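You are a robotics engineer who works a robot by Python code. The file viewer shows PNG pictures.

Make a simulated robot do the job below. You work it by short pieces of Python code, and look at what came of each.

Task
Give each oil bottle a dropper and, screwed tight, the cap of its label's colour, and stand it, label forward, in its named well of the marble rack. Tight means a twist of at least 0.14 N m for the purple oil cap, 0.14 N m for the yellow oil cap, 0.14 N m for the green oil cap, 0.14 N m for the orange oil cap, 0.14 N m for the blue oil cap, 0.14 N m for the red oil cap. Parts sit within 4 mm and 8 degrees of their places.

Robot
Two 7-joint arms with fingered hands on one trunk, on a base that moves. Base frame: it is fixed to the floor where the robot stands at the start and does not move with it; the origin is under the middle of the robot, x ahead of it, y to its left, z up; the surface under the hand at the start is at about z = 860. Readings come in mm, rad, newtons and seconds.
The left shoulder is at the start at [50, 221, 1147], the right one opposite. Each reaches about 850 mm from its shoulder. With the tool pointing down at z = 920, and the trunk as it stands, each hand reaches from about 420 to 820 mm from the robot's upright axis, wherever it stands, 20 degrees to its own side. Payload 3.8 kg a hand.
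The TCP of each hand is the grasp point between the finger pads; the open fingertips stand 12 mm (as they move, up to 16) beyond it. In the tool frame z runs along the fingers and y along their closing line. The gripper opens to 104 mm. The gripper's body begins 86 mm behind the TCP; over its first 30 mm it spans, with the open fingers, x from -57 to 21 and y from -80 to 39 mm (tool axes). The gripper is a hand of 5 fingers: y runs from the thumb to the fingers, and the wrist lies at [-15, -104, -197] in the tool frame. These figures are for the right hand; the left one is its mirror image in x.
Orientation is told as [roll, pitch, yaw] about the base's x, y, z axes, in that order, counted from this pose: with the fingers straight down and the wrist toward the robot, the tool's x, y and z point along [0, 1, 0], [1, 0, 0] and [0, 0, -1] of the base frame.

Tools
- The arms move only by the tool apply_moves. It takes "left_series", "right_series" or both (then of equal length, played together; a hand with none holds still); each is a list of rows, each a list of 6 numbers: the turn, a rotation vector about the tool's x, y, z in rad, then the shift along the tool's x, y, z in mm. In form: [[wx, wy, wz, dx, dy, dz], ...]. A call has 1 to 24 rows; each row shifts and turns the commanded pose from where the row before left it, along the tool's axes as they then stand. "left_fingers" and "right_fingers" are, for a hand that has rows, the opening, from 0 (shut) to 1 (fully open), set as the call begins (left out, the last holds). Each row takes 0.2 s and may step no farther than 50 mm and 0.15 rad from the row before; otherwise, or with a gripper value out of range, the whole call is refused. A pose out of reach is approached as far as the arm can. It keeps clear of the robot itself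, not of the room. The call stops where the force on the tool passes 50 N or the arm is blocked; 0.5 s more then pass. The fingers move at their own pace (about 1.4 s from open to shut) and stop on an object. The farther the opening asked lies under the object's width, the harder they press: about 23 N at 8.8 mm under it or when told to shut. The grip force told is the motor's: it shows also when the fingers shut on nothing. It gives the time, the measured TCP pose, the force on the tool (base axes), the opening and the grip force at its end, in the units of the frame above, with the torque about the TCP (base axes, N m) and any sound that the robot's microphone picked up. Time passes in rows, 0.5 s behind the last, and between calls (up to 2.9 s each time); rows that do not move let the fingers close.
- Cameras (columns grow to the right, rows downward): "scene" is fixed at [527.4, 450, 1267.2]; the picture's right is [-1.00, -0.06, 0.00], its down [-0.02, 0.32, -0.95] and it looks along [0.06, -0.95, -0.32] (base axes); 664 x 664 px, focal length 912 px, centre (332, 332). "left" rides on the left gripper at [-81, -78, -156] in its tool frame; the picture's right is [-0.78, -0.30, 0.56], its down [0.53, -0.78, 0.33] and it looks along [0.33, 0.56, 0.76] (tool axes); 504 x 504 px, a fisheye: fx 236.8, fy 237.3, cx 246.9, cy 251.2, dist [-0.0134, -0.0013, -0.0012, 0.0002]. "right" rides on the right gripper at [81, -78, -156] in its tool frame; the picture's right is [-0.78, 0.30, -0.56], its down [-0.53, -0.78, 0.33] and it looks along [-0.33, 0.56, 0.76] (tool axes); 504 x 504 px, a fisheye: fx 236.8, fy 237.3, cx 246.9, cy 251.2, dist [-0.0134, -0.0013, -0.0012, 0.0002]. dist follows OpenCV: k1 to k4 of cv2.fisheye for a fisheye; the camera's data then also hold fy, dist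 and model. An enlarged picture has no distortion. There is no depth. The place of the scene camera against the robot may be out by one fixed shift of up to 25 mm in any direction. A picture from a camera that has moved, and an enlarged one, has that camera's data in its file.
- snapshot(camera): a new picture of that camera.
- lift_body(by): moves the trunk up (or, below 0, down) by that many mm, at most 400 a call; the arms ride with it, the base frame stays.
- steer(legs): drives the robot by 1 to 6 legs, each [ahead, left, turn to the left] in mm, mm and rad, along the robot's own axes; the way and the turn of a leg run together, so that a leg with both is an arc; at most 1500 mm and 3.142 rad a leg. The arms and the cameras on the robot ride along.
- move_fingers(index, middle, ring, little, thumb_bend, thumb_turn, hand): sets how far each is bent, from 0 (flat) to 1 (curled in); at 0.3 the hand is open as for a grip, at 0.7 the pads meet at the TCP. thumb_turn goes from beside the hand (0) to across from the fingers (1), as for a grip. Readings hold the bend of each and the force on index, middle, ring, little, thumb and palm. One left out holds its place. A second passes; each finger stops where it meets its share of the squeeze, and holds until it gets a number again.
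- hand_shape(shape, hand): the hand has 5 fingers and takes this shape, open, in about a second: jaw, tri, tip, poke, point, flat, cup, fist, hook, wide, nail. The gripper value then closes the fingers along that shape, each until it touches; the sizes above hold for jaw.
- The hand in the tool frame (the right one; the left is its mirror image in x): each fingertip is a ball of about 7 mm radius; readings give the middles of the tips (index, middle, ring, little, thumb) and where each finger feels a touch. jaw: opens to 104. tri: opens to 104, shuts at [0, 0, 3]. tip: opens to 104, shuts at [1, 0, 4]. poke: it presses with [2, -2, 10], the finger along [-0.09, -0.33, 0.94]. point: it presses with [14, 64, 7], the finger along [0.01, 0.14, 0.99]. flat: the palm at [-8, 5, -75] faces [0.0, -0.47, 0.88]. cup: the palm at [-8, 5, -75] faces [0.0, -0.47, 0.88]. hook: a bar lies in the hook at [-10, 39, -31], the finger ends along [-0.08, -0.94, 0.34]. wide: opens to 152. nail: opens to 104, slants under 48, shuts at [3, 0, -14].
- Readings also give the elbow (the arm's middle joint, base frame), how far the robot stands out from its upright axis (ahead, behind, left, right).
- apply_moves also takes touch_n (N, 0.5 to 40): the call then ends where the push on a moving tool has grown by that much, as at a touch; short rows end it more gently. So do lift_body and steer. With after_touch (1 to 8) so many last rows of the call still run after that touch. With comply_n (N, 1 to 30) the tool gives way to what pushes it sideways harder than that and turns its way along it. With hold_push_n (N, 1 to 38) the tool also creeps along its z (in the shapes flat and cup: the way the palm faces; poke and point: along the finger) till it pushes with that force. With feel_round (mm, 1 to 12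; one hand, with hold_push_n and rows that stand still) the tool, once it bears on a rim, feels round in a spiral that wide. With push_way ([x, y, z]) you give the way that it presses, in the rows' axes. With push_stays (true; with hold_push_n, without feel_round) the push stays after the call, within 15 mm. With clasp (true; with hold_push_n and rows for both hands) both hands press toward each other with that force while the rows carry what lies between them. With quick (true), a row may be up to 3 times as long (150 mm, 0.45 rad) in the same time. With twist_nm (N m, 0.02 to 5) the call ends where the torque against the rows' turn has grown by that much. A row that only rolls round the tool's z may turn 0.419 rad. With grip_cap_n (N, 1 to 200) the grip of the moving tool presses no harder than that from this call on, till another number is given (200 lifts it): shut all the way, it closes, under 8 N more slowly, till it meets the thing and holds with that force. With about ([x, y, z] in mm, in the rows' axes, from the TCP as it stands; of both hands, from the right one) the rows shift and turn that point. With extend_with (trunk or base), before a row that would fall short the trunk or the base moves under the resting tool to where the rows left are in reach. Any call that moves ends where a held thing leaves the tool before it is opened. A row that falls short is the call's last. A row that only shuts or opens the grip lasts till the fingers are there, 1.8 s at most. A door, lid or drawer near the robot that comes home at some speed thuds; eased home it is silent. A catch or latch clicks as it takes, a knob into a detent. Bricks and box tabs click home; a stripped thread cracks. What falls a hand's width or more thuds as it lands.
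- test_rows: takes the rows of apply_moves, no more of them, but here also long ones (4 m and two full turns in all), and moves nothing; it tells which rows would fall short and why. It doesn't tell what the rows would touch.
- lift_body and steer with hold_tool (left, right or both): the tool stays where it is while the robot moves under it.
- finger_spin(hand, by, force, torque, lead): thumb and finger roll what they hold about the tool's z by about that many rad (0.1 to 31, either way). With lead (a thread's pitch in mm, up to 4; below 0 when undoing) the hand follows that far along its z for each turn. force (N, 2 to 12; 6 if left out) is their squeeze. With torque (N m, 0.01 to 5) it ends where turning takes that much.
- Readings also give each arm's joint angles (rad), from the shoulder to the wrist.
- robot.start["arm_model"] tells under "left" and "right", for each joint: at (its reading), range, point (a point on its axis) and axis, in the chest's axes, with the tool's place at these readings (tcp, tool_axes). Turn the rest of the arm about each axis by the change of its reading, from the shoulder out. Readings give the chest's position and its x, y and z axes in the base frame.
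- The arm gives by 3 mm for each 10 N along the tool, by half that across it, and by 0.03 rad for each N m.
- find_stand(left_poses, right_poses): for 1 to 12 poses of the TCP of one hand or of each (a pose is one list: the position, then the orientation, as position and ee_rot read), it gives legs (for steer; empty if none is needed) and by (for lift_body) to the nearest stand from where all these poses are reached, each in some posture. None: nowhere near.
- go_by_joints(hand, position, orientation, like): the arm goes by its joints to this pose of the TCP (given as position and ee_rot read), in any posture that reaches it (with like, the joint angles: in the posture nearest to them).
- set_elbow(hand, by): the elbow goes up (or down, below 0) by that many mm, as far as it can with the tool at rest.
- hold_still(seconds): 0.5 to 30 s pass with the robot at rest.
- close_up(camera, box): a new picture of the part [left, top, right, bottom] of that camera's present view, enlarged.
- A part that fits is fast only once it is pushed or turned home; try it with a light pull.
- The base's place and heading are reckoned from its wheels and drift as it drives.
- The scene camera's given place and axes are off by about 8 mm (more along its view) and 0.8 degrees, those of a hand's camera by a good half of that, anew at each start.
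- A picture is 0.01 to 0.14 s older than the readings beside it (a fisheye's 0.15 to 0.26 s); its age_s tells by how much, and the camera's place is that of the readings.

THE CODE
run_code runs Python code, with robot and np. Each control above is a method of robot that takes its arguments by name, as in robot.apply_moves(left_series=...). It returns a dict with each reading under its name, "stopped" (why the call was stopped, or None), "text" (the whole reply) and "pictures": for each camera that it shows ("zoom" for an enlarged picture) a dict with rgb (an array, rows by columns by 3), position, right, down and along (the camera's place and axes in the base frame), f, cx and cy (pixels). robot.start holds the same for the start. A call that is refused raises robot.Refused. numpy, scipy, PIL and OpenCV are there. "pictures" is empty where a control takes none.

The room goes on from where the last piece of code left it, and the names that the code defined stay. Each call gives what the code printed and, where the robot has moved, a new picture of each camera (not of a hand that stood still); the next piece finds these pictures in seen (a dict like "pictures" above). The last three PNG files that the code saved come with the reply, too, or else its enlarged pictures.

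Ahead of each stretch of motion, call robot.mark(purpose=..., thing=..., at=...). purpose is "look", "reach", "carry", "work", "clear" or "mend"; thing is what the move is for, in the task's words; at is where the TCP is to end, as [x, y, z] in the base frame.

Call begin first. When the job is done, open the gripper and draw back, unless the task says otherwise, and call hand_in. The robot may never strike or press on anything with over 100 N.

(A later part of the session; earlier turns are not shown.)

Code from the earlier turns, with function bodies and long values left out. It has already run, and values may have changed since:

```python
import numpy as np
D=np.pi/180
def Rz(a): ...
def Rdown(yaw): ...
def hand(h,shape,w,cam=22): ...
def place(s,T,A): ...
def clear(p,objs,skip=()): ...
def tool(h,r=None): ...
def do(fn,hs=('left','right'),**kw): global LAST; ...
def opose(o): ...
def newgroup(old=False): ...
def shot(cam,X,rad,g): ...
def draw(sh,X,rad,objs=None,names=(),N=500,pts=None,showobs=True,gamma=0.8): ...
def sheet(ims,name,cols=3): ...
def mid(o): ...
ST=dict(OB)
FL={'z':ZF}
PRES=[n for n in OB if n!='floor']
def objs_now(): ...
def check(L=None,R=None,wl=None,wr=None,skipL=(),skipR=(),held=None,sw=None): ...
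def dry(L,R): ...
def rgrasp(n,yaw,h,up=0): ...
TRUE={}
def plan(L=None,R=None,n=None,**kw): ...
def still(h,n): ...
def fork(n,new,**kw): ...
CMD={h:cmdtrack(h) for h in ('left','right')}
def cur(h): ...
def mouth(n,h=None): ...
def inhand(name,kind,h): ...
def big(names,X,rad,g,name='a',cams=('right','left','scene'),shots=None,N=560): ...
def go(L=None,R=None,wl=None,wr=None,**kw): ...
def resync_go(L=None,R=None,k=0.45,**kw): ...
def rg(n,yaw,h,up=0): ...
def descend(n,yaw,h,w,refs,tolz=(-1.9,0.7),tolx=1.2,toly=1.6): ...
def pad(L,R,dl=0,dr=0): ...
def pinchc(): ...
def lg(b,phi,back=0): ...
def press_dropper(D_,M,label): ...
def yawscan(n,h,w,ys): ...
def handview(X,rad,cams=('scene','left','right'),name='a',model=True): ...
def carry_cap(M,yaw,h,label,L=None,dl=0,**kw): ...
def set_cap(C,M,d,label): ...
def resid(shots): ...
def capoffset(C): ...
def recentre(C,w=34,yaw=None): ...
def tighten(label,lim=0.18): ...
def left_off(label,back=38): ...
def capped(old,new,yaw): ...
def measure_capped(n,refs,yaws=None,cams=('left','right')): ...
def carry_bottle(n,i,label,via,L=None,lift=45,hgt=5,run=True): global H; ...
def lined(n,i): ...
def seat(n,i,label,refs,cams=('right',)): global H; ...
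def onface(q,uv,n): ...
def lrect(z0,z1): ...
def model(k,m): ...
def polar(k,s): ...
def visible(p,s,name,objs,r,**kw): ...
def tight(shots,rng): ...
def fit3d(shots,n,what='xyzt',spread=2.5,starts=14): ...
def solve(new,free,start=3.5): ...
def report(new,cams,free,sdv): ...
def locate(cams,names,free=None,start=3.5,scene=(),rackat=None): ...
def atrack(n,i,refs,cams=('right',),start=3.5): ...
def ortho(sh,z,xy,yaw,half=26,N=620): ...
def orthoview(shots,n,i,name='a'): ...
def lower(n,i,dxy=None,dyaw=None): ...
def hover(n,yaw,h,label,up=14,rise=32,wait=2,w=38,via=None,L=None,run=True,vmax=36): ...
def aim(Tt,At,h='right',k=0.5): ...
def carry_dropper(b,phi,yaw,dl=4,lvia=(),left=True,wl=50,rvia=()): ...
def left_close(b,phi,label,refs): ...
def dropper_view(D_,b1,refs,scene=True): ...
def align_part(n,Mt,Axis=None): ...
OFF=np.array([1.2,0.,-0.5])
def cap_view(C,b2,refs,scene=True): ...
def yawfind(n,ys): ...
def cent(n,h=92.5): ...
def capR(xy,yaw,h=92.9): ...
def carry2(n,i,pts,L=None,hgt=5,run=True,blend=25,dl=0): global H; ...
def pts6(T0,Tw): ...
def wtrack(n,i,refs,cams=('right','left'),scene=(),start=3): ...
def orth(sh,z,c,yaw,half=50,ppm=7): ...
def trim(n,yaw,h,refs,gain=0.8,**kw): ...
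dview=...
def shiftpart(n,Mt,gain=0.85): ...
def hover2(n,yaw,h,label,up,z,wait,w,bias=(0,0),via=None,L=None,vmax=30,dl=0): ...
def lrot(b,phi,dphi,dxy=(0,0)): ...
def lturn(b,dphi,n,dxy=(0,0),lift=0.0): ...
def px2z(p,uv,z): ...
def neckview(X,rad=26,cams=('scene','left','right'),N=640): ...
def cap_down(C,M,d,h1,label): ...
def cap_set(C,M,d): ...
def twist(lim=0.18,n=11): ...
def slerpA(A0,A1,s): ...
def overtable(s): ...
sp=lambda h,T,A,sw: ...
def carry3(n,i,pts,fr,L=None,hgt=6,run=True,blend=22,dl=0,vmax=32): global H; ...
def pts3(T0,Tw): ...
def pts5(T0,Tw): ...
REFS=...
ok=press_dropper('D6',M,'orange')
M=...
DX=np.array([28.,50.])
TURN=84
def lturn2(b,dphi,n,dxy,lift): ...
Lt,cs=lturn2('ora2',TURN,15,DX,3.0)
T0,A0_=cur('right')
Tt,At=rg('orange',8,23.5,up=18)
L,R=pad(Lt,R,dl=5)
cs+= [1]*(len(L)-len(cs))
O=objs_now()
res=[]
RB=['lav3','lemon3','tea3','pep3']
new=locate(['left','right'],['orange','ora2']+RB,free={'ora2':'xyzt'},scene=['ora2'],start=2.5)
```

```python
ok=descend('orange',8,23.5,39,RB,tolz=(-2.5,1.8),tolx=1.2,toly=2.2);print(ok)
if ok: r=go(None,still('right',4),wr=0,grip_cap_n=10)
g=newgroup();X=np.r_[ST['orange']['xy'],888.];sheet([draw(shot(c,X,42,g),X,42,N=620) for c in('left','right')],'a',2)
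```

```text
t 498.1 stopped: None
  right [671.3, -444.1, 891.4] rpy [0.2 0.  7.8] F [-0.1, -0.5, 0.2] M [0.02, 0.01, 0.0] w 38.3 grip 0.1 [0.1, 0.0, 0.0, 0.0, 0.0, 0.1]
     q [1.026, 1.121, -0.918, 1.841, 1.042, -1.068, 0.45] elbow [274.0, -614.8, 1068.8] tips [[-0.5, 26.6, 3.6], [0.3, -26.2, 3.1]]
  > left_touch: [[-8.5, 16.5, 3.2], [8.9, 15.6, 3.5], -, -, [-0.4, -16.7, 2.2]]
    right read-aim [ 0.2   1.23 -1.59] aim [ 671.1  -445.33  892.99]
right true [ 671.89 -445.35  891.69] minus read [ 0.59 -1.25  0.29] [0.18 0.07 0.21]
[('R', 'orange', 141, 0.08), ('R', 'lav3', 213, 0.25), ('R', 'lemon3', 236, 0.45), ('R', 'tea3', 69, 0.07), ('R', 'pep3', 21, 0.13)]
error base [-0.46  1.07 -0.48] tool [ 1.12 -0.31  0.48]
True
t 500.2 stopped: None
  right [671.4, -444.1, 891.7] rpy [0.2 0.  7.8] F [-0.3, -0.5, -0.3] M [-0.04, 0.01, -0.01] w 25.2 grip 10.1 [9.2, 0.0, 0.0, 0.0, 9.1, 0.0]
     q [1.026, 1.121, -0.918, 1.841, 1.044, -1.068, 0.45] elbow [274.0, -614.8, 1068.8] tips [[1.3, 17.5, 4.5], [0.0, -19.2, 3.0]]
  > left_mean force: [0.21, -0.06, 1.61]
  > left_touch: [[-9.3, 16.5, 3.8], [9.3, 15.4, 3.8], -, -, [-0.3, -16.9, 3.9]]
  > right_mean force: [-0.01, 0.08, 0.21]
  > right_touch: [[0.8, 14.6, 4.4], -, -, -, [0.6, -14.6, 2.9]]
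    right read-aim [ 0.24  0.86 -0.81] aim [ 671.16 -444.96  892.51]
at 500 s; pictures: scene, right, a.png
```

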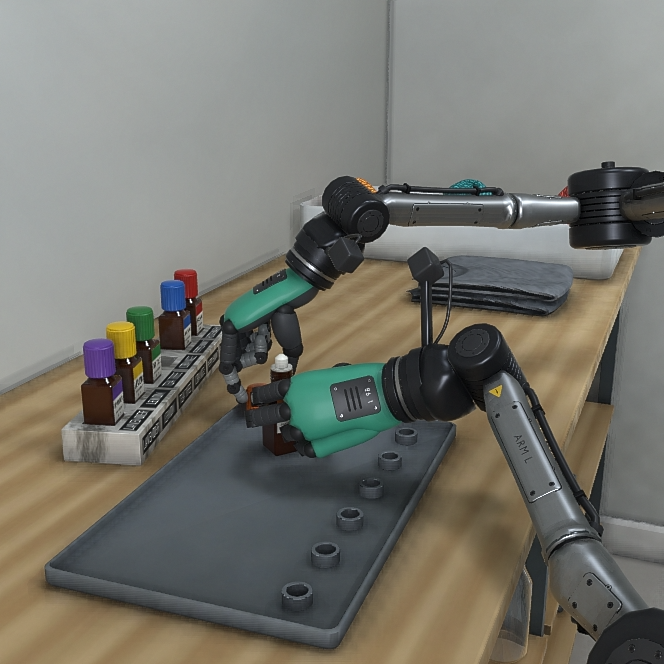

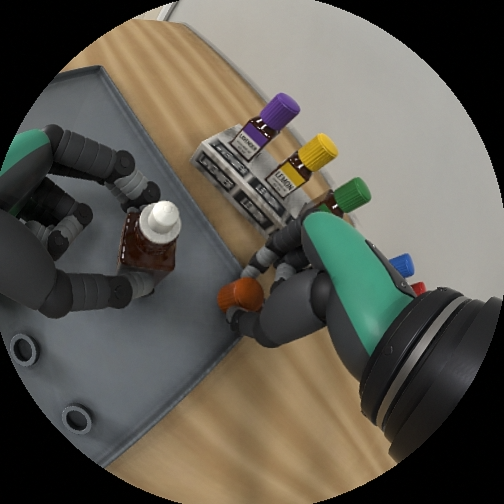

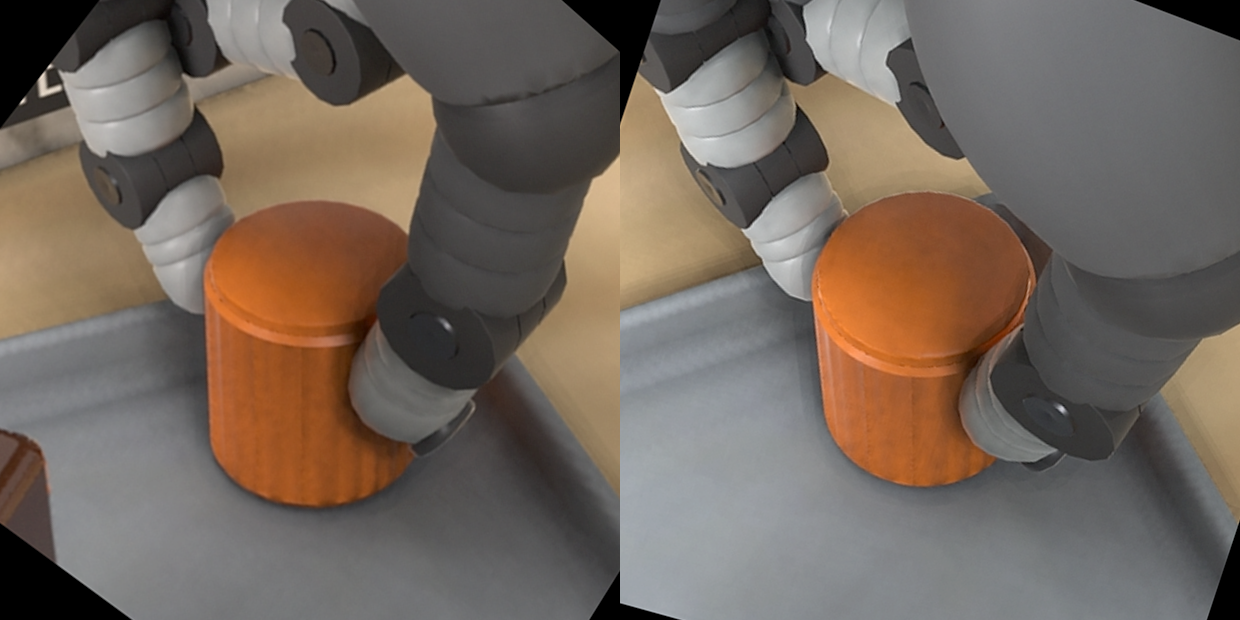

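```python
PRES.remove('orange');M=mouth('ora2');T0,A0_=cur('right');A1=Rdown(-25);Th=M+[0,0,23+21]-A1@pinchc()-OFF
_,R=plan(R=[(np.r_[T0[:2],Th[2]-8],slerpA(A0_,A1,0.3)),(np.r_[0.5*(T0[:2]+Th[:2]),Th[2]+6],slerpA(A0_,A1,0.7)),(Th+[0,0,5],A1),(Th,A1)],blend=18,vmax=30)
print(len(R));check(still('left',len(R)),R,held='c',skipR=['floor'],skipL=['floor','ora2'])
if dry(None,R):
    robot.mark(purpose='carry',thing='orange oil cap to the orange oil bottle',at=Th.round().tolist())
    resync_go(None,R);inhand('C6','c',23);REFS=['lav3','lemon3','tea3','pep3']
    new=locate(['left','right'],['C6','ora2']+REFS,free={'C6':'xzt','ora2':'xyt'},scene=['C6','ora2']);M=mouth('ora2');print(opose(ST['C6'])[0]-M);capoffset('C6')
    NV=neckview(M+[0,0,14],28)
```

```text
10
left sw 36 clear [(36, 'r4'), (36, 'r4'), (36, 'r4'), (36, 'r4'), (36, 'r4'), (36, 'r4'), (36, 'r4'), (36, 'r4'), (36, 'r4'), (36, 'r4')] 
   joint margin [0.38, 0.38, 0.38, 0.38, 0.38, 0.38, 0.38, 0.38, 0.38, 0.38]
right sw 74 clear [(55, 'ora2'), (56, 'ora2'), (57, 'ora2'), (64, 'ora2'), (59, 'ora2'), (41, 'ora2'), (23, 'ora2'), (16, 'ora2'), (13, 'ora2'), (11, 'ora2')] 
   joint margin [0.66, 0.65, 0.63, 0.63, 0.59, 0.52, 0.38, 0.29, 0.25, 0.26]
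hand-hand [45, 46, 56, 71, 83, 73, 64, 50, 43, 41]
['every row is in reach']
t 502.9 stopped: None
  right [639.0, -363.9, 998.0] rpy [ -0.1  -0.1 -25.3] F [0.6, -0.4, -0.1] M [0.0, 0.02, -0.01] w 25.2 grip 10.6 [9.1, 0.0, 0.1, 0.1, 9.2, 0.1]
     q [1.285, 0.857, -0.946, 2.053, 0.791, -1.799, 1.236] elbow [347.0, -573.6, 1078.0] tips [[1.3, 17.5, 4.5], [0.0, -19.2, 3.0]]
  > left_touch: [[-8.2, 15.7, 3.9], [9.0, 15.7, 4.2], -, -, [-0.3, -16.1, 3.3]]
  > right_touch: [[1.1, 14.3, 3.6], -, -, -, [0.2, -14.0, 2.4]]
    right read-aim [ 0.58 -0.26 -0.61] aim [ 638.42 -363.64  998.61]
left true [ 639.61 -361.05  913.08] minus read [ 2.61 -0.65 -1.22] [ 0.09 -0.12  0.1 ]
right true [ 640.42 -364.58  996.96] minus read [ 1.42 -0.68 -1.04] [ 0.11 -0.25  0.13]
[('L', 'C6', 117, 0.08), ('L', 'ora2', 126, 0.09), ('L', 'lav3', 239, 0.1), ('L', 'tea3', 210, 0.33), ('L', 'pep3', 183, 0.24), ('R', 'C6', 113, 0.05), ('R', 'ora2', 153, 0.23), ('R', 'lav3', 216, 0.17), ('R', 'lemon3', 226, 0.14), ('R', 'tea3', 225, 0.19), ('S', 'C6', 126, 0.14), ('S', 'ora2', 102, 0.1)]
C6 [ 639.03 -365.58] z 972.68 yaw 0 tilt [-1.56 -0.21]
ora2 [ 639.3  -362.83] z 865.34 yaw 122.5 tilt [-0.02 -0.14]
[-0.06 -2.78 22.17]
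cap in tool [-1.5  -0.86  4.27]
scene [ 541.  473. 1259.] [-0.99 -0.12  0.  ]
left [ 508. -319. 1060.] [-0.32 -0.95  0.  ]
right [ 602. -254. 1158.] [-0.95 -0.32  0.  ]
at 503 s; pictures: scene, right, a.png
```

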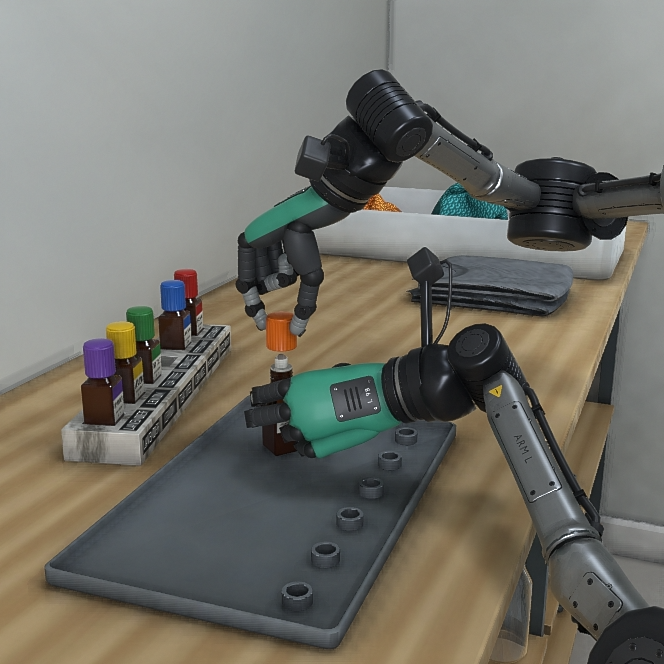

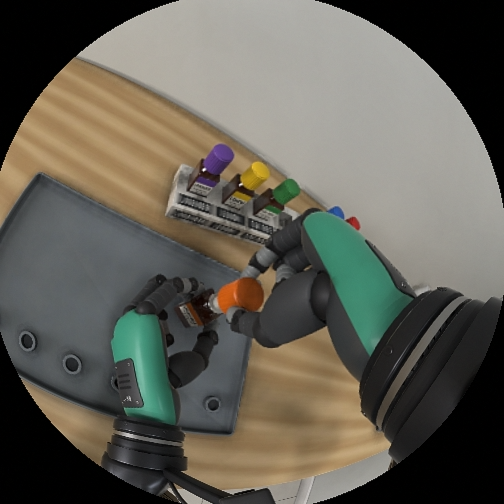

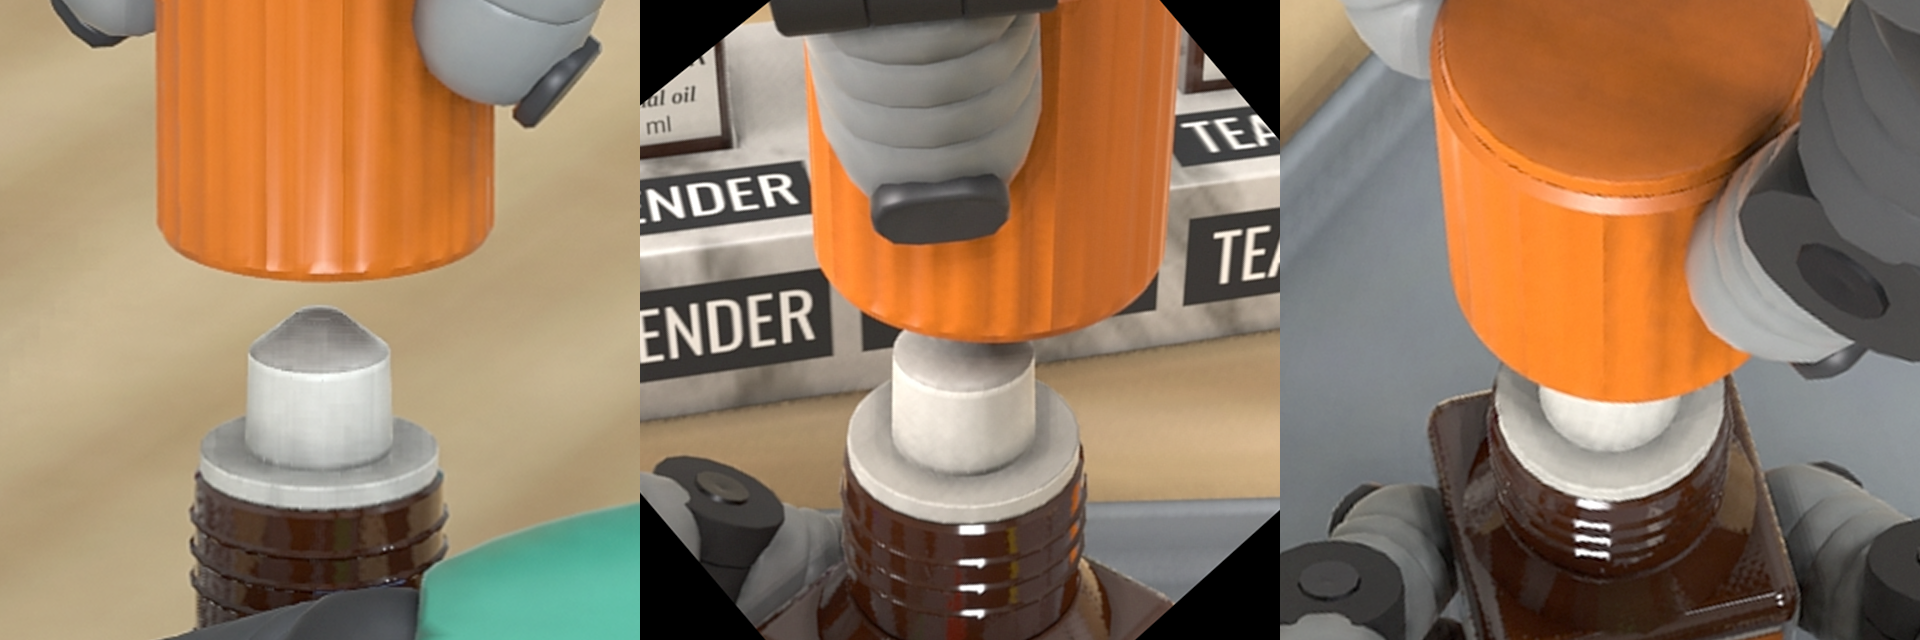

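```python
cap_down('C6',M,np.array([0.3,2.1]),5.5,'orange')
NV=neckview(M+[0,0,3],24)
```

```text
t 504.3 stopped: None
  right [639.7, -360.5, 982.4] rpy [ -0.1   0.  -25.3] F [0.6, -0.5, -0.1] M [0.02, 0.01, -0.03] w 25.3 grip 9.9 [9.3, 0.0, 0.1, 0.1, 9.3, 0.0]
     q [1.285, 0.869, -0.991, 2.058, 0.78, -1.765, 1.262] elbow [348.5, -575.5, 1075.6] tips [[0.6, 18.4, 3.8], [0.0, -19.2, 3.0]]
  > left_touch: [[-8.4, 15.6, 4.0], [7.8, 15.6, 4.3], -, -, [0.0, -16.1, 3.6]]
  > right_touch: [[0.9, 13.8, 4.0], -, -, -, [0.8, -13.8, 3.3]]
    right read-aim [0.72 1.16 0.73] aim [ 638.98 -361.66  981.67]
scene [ 541.  473. 1259.] [-0.99 -0.12  0.  ]
left [ 508. -319. 1060.] [-0.32 -0.95  0.  ]
right [ 601. -251. 1142.] [-0.95 -0.32  0.  ]
at 504 s; pictures: scene, right, a.png
```

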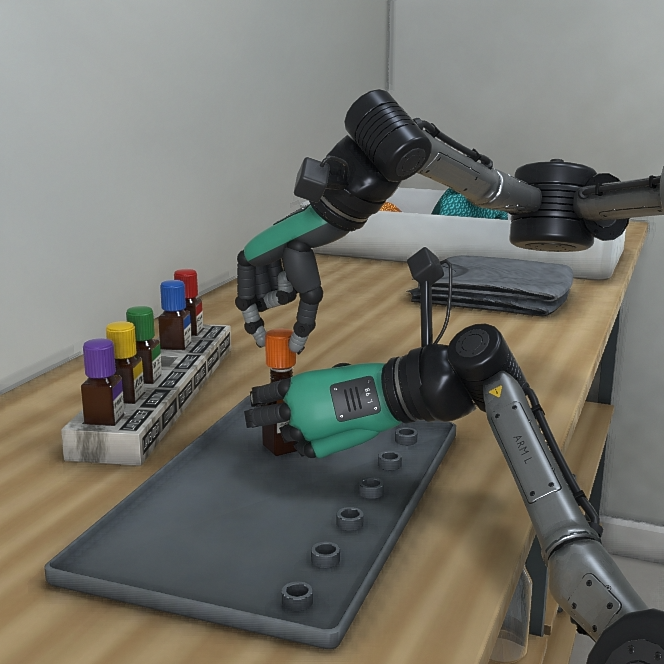

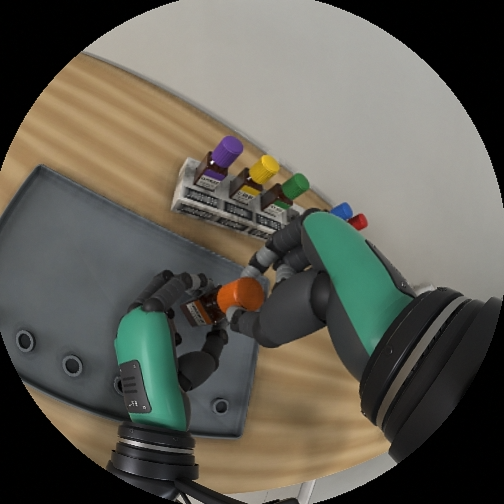

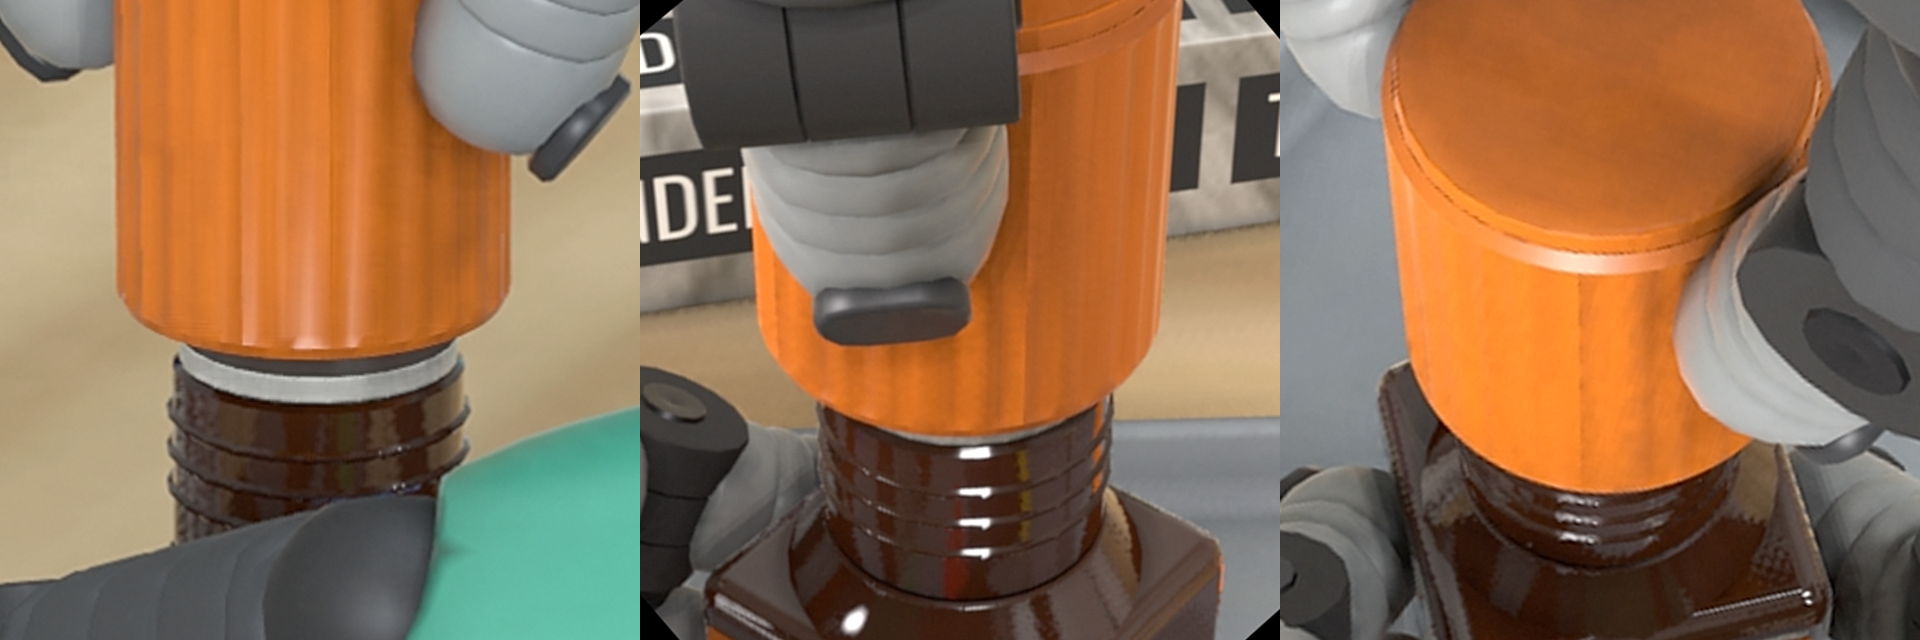

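```python
ST['C6']['z']=M[2]+5.6
dd=cap_set('C6',M,np.array([-0.3,-0.4]))
new=locate(['left','right'],['C6','ora2']+REFS,free={'C6':'xzt','ora2':'xyt'},scene=['C6']);e=capoffset('C6');print(opose(ST['C6'])[0]-mouth('ora2'))
big(['C6','ora2'],M+[0,0,10],40,new[0]['g'],shots=new)
```

```text
t 506.6 stopped: stopped in row 8 (right hand): the force on the tool changed by as much as was asked; the commanded pose now lies on the row's line, as far along as the tool got
  right [639.3, -361.0, 971.0] rpy [ -0.1  -0.1 -25.3] F [0.2, 0.6, 0.3] M [0.0, -0.02, 0.03] w 25.7 grip 10.3 [9.8, 0.0, 0.1, 0.1, 9.4, 0.1]
     q [1.258, 0.88, -0.998, 2.066, 0.761, -1.744, 1.271] elbow [340.2, -574.3, 1070.0] tips [[0.6, 18.4, 3.8], [0.3, -19.1, 1.8]]
  > left_touch: [[-9.3, 16.7, 4.0], [8.3, 15.6, 3.6], -, -, [-0.5, -16.3, 3.2]]
  > right_touch: [[0.4, 15.6, 4.0], -, -, -, [-0.3, -14.0, 2.1]]
  > stopped in row 8 (right hand): the force on the tool changed by as much as was asked; the commanded pose now lies on the row's line, as far along as the tool got
    right read-aim [ 0.62  1.06 -0.07] aim [ 638.68 -362.06  971.07]
cap below mouth by 5.7999999999999545
left true [ 638.78 -361.39  913.12] minus read [ 1.98 -0.89 -1.18] [0.02 0.04 0.2 ]
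right true [ 640.85 -361.17  969.98] minus read [ 1.55 -0.17 -1.02] [ 0.09 -0.01 -0.02]
[('L', 'C6', 117, 0.06), ('L', 'ora2', 100, 0.09), ('L', 'lav3', 97, 0.19), ('L', 'tea3', 51, 0.25), ('L', 'pep3', 184, 0.39), ('R', 'C6', 85, 0.19), ('R', 'ora2', 129, 0.12), ('R', 'lav3', 219, 0.14), ('R', 'lemon3', 231, 0.09), ('R', 'tea3', 235, 0.19), ('S', 'C6', 98, 0.1)]
C6 [ 639.1  -363.79] z 944.96 yaw 0 tilt [-0.42 -0.13]
ora2 [ 639.25 -363.17] z 865.34 yaw 122.7 tilt [ 0.05 -0.78]
cap in tool [-3.12 -0.47  5.02]
[ 1.   -0.54 -5.54]
at 507 s; pictures: scene, right, a.png
```

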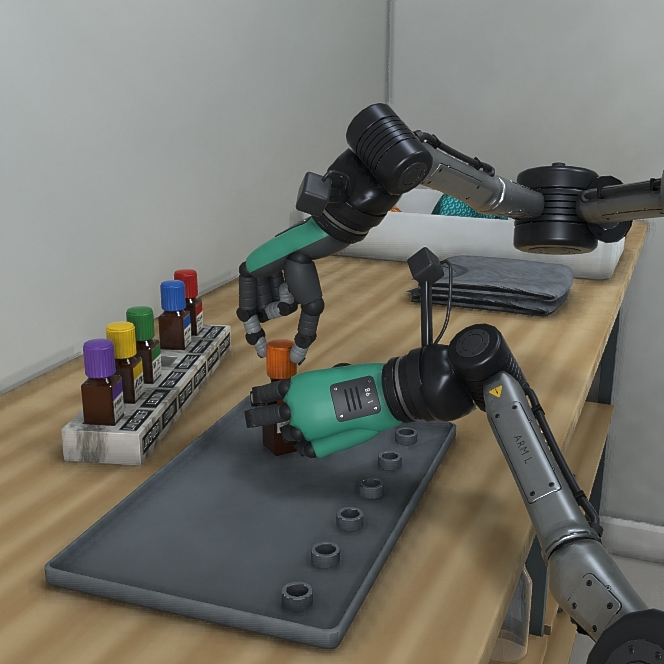

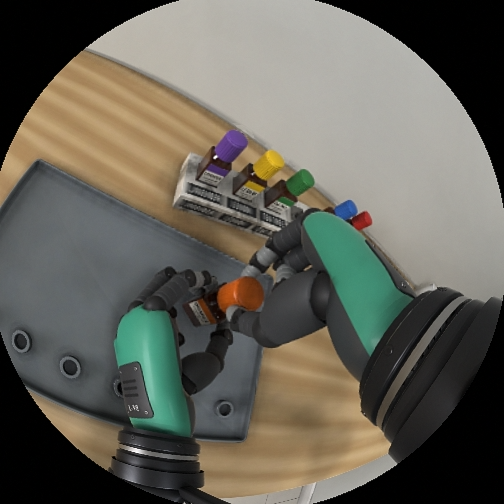

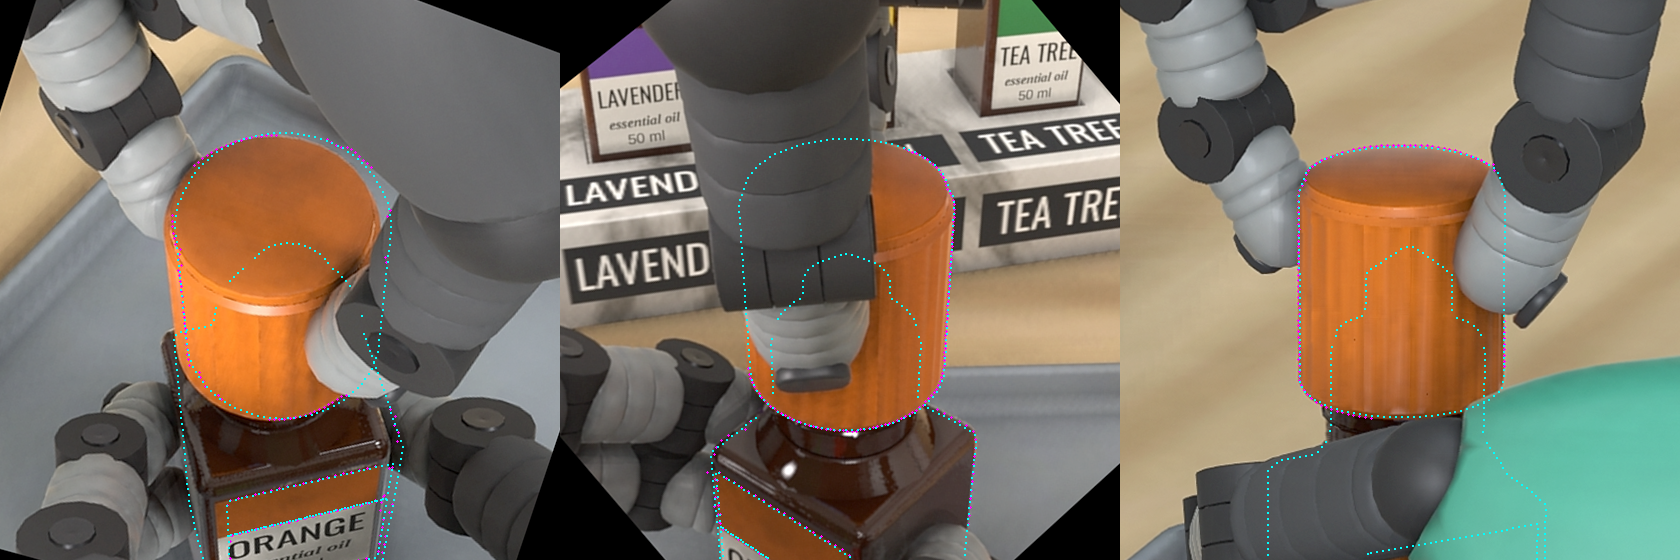

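```python
for s in (5,2.5):
    new=locate(['left','right'],['C6','ora2']+REFS,free={'C6':'xzt','ora2':'xyt'},scene=['C6'],start=s);e=capoffset('C6')
big(['C6','ora2'],M+[0,0,10],40,new[0]['g'],shots=new)
```

```text
left true [ 638.81 -361.4   913.1 ] minus read [ 2.01 -0.9  -1.2 ] [0.01 0.03 0.2 ]
right true [ 640.83 -361.15  969.98] minus read [ 1.53 -0.15 -1.02] [ 0.09 -0.01 -0.02]
[('L', 'C6', 117, 0.06), ('L', 'ora2', 99, 0.09), ('L', 'lav3', 97, 0.2), ('L', 'tea3', 51, 0.26), ('L', 'pep3', 184, 0.38), ('R', 'C6', 84, 0.19), ('R', 'ora2', 132, 0.15), ('R', 'lav3', 219, 0.14), ('R', 'lemon3', 231, 0.1), ('R', 'tea3', 235, 0.18), ('S', 'C6', 98, 0.11)]
C6 [ 639.09 -363.79] z 944.96 yaw 0 tilt [-0.44 -0.09]
ora2 [ 639.18 -363.2 ] z 865.34 yaw 122.7 tilt [-0.01 -0.68]
cap in tool [-3.13 -0.46  5.02]
left true [ 638.82 -361.4   913.07] minus read [ 2.02 -0.9  -1.23] [0.01 0.04 0.2 ]
right true [ 640.81 -361.15  970.03] minus read [ 1.51 -0.15 -0.97] [ 0.09 -0.01 -0.02]
[('L', 'C6', 117, 0.06), ('L', 'ora2', 99, 0.1), ('L', 'lav3', 97, 0.2), ('L', 'tea3', 51, 0.26), ('L', 'pep3', 184, 0.38), ('R', 'C6', 85, 0.16), ('R', 'ora2', 130, 0.14), ('R', 'lav3', 219, 0.14), ('R', 'lemon3', 232, 0.1), ('R', 'tea3', 235, 0.19), ('S', 'C6', 99, 0.11)]
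C6 [ 639.08 -363.81] z 944.95 yaw 0 tilt [-0.53 -0.05]
ora2 [ 639.19 -363.17] z 865.34 yaw 122.7 tilt [ 0.02 -0.72]
cap in tool [-3.13 -0.43  5.08]
at 507 s; pictures: a.png
```

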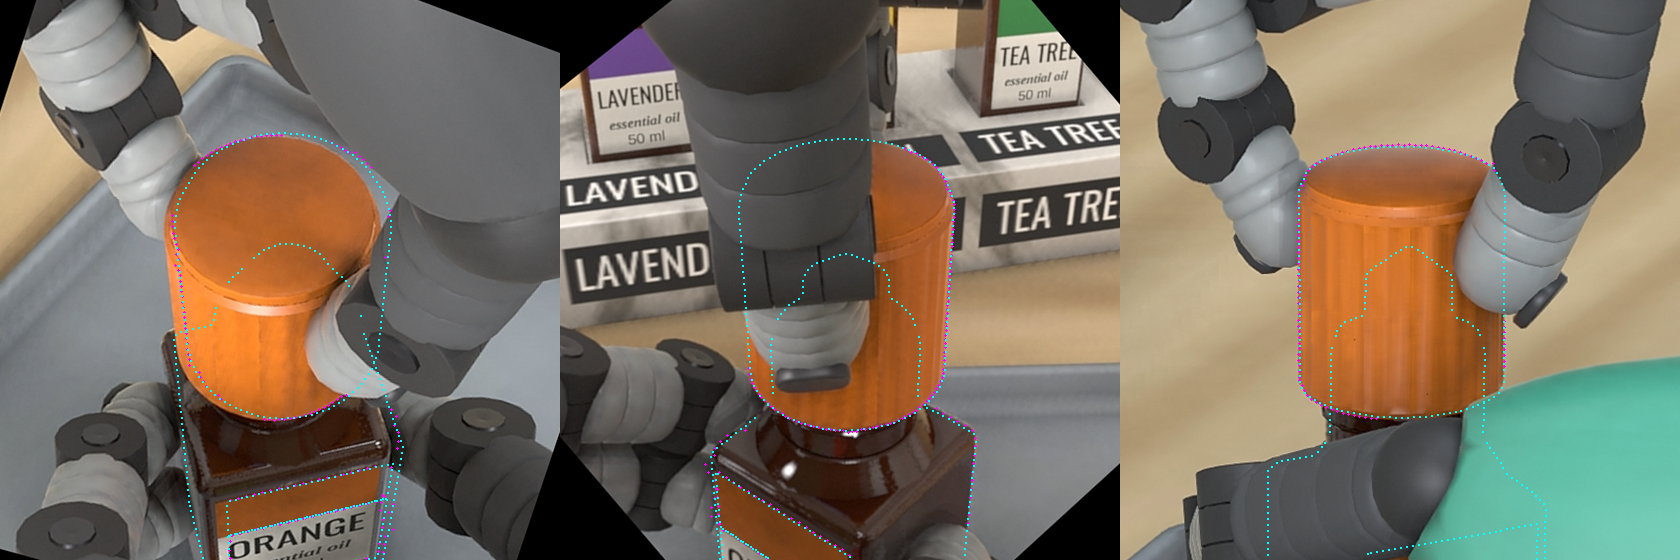

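```python
for s in (4,2.0):
    new=locate(['right'],['C6','ora2'],start=s);e=capoffset('C6')
big(['C6','ora2'],M+[0,0,10],40,new[0]['g'],shots=new,cams=('right',))
```

```text
right true [ 639.48 -361.56  970.71] minus read [ 0.18 -0.56 -0.29] [-0.04  0.08  0.01]
[('R', 'C6', 124, 0.05), ('R', 'ora2', 153, 0.15)]
cap in tool [-2.18  0.59  5.77]
right true [ 639.48 -361.56  970.7 ] minus read [ 0.18 -0.56 -0.3 ] [-0.04  0.08  0.01]
[('R', 'C6', 124, 0.05), ('R', 'ora2', 153, 0.15)]
cap in tool [-2.18  0.59  5.77]
at 507 s; pictures: a.png
```

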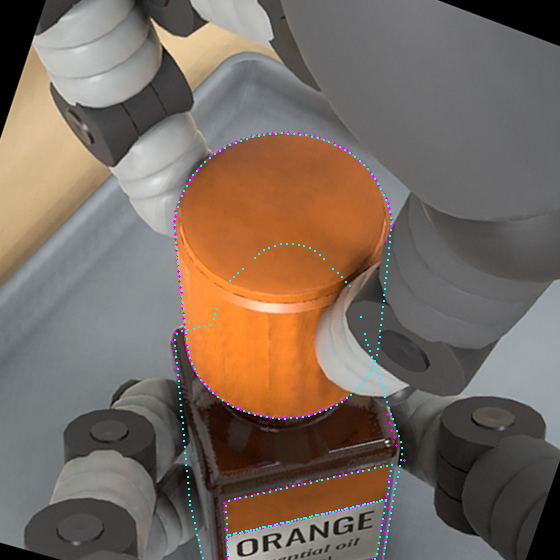

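```python
robot.mark(purpose='work',thing='screw the orange oil cap tight',at=(cur('right')[0]-[0,0,8]).round().tolist())
T0,A0_=cur('right');d=A0_@np.array([-1.9,0.2,1.2])
r=go(None,[(T0,A0_),(T0+d*0.7,A0_),(T0+d,A0_)],wr=34)
new=locate(['left','right'],['C6','ora2'],free={'C6':'xzt'},scene=['C6'],start=3.5);e=capoffset('C6')
if abs(e[0])<1.6 and abs(e[1])<2.2 and ST['C6']['z']<946:
    r=do('finger_spin',hand='right',by=15,force=9,torque=0.09,lead=3.8);CMD['right']=tool('right')
    ST['C6'].update(z=937.9,tilt=np.zeros(2))
    new=locate(['left','right'],['C6','ora2'],free={'C6':'xzt','ora2':'xyt'},scene=['C6','ora2']);e=capoffset('C6')
big(['C6','ora2'],M+[0,0,5],40,new[0]['g'],shots=new)
```

```text
t 508.2 stopped: None
  right [636.8, -363.2, 968.5] rpy [ -0.1   0.  -25.3] F [0.4, 0.0, 0.1] M [0.04, 0.01, 0.02] w 35.8 grip 0.0 [0.0, 0.0, 0.0, 0.0, 0.0, 0.0]
     q [1.253, 0.888, -0.997, 2.072, 0.761, -1.738, 1.269] elbow [339.2, -577.1, 1073.2] tips [[0.2, 24.6, 4.0], [0.0, -23.4, 3.2]]
  > left_touch: [[-9.4, 15.4, 3.2], [8.3, 17.0, 4.2], -, -, [0.1, -15.9, 3.8]]
    right read-aim [-1.25  0.66 -1.37] aim [ 638.05 -363.86  969.87]
left true [ 638.52 -361.18  913.43] minus read [ 1.62 -0.78 -0.77] [-0.04 -0.01  0.01]
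right true [ 637.5  -365.11  967.87] minus read [ 0.7  -1.91 -0.63] [-0.02  0.07  0.  ]
[('L', 'C6', 73, 0.04), ('L', 'ora2', 101, 0.11), ('R', 'C6', 151, 0.04), ('R', 'ora2', 151, 0.12), ('S', 'C6', 124, 0.14)]
C6 [ 639.3 -363.8] z 944.9 yaw 0 tilt [-0.55 -0.44]
cap in tool [1.96 1.07 2.96]
at 508 s; pictures: scene, right, a.png
```

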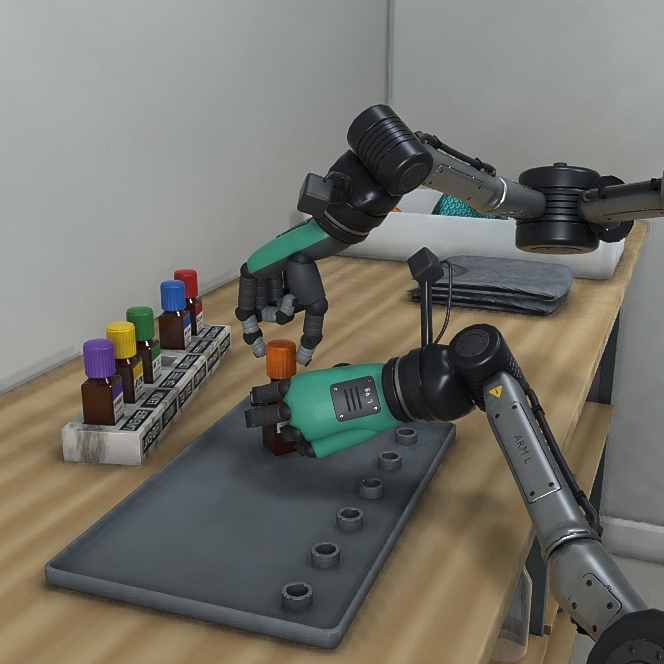

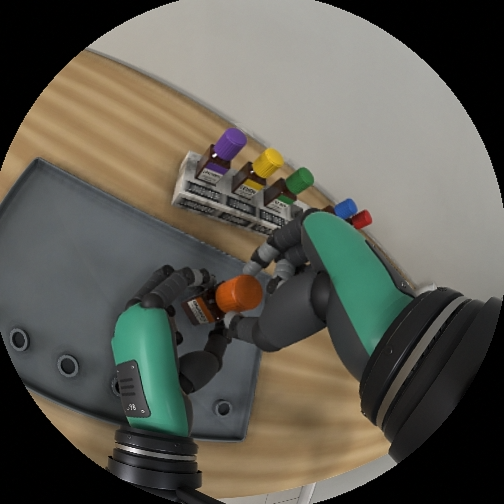

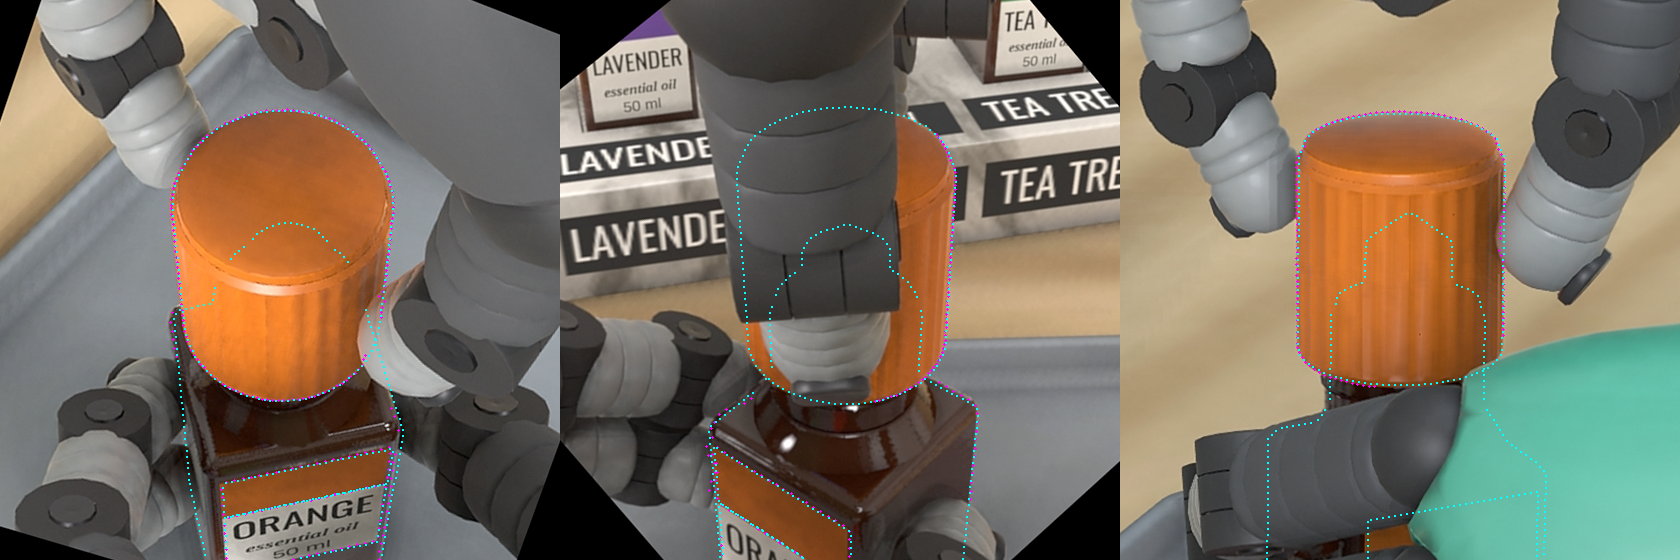

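```python
r=do('finger_spin',hand='right',by=15,force=9,torque=0.09,lead=3.8);CMD['right']=tool('right')
ST['C6'].update(z=937.9,tilt=np.zeros(2))
for s in (3.5,2.2):
    new=locate(['left','right'],['C6','ora2'],free={'C6':'xzt','ora2':'xyt'},scene=['C6','ora2'],start=s);e=capoffset('C6')
big(['C6','ora2'],M+[0,0,5],40,new[0]['g'],shots=new)
```

```text
t 542.8 stopped: the twist at the wrist rose to the torque asked for
  left [636.9, -360.3, 914.1] rpy [-63.1   0.2  33.2] F [-0.5, 0.6, 0.2] M [0.0, -0.01, -0.01] w 28.4 grip 16.6 [8.0, 5.7, 0.0, 0.1, 14.2, 0.0]
     q [0.675, -0.026, -1.124, 1.693, -0.515, -1.25, 2.304] elbow [363.4, 39.3, 902.0] tips [[-8.6, 20.0, 3.3], [9.1, 20.6, 3.6], [-1.0, -20.4, 3.3]]
  right [637.6, -363.0, 962.3] rpy [ -0.1   0.  -25.3] F [0.5, -0.4, 0.5] M [-0.02, 0.01, 0.02] w 35.3 grip 0.0 [0.1, 0.0, 0.0, 0.1, 0.1, 0.1]
     q [1.241, 0.888, -1.004, 2.07, 0.749, -1.728, 1.272] elbow [337.3, -579.1, 1068.8] tips [[0.1, 22.9, 4.7], [1.0, -24.1, 2.3]]
  > left_mean force: [-0.55, 0.29, 1.11]
  > left_touch: [[-8.7, 15.6, 2.2], [9.1, 15.0, 2.6], -, -, [-1.1, -17.3, 3.2]]
  > right_mean force: [0.37, -0.55, 0.0]
  > fingers rolled: 12.078
  > strokes: 16
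left true [ 638.87 -360.99  913.05] minus read [ 1.97 -0.69 -1.05] [-0.05 -0.03  0.03]
right true [ 637.51 -363.28  961.6 ] minus read [-0.09 -0.28 -0.7 ] [ 0.05 -0.01 -0.01]
[('L', 'C6', 71, 0.04), ('L', 'ora2', 98, 0.12), ('R', 'C6', 144, 0.04), ('R', 'ora2', 154, 0.13), ('S', 'C6', 101, 0.07), ('S', 'ora2', 40, 0.04)]
C6 [ 639.31 -363.31] z 937.8 yaw 0 tilt [-0.98  0.33]
ora2 [ 638.31 -363.63] z 865.34 yaw 122.2 tilt [-0.74  0.36]
cap in tool [0.75 1.64 3.8 ]
left true [ 638.9  -361.04  912.99] minus read [ 2.   -0.74 -1.11] [-0.05 -0.02  0.03]
right true [ 637.5  -363.32  961.59] minus read [-0.1  -0.32 -0.71] [ 0.04  0.   -0.01]
[('L', 'C6', 71, 0.03), ('L', 'ora2', 95, 0.1), ('R', 'C6', 144, 0.04), ('R', 'ora2', 157, 0.12), ('S', 'C6', 100, 0.08), ('S', 'ora2', 40, 0.04)]
C6 [ 639.31 -363.35] z 937.79 yaw 0 tilt [-0.99  0.33]
ora2 [ 638.31 -363.65] z 865.34 yaw 122.2 tilt [-0.76  0.39]
cap in tool [0.75 1.64 3.8 ]
at 543 s; pictures: scene, right, a.png
```

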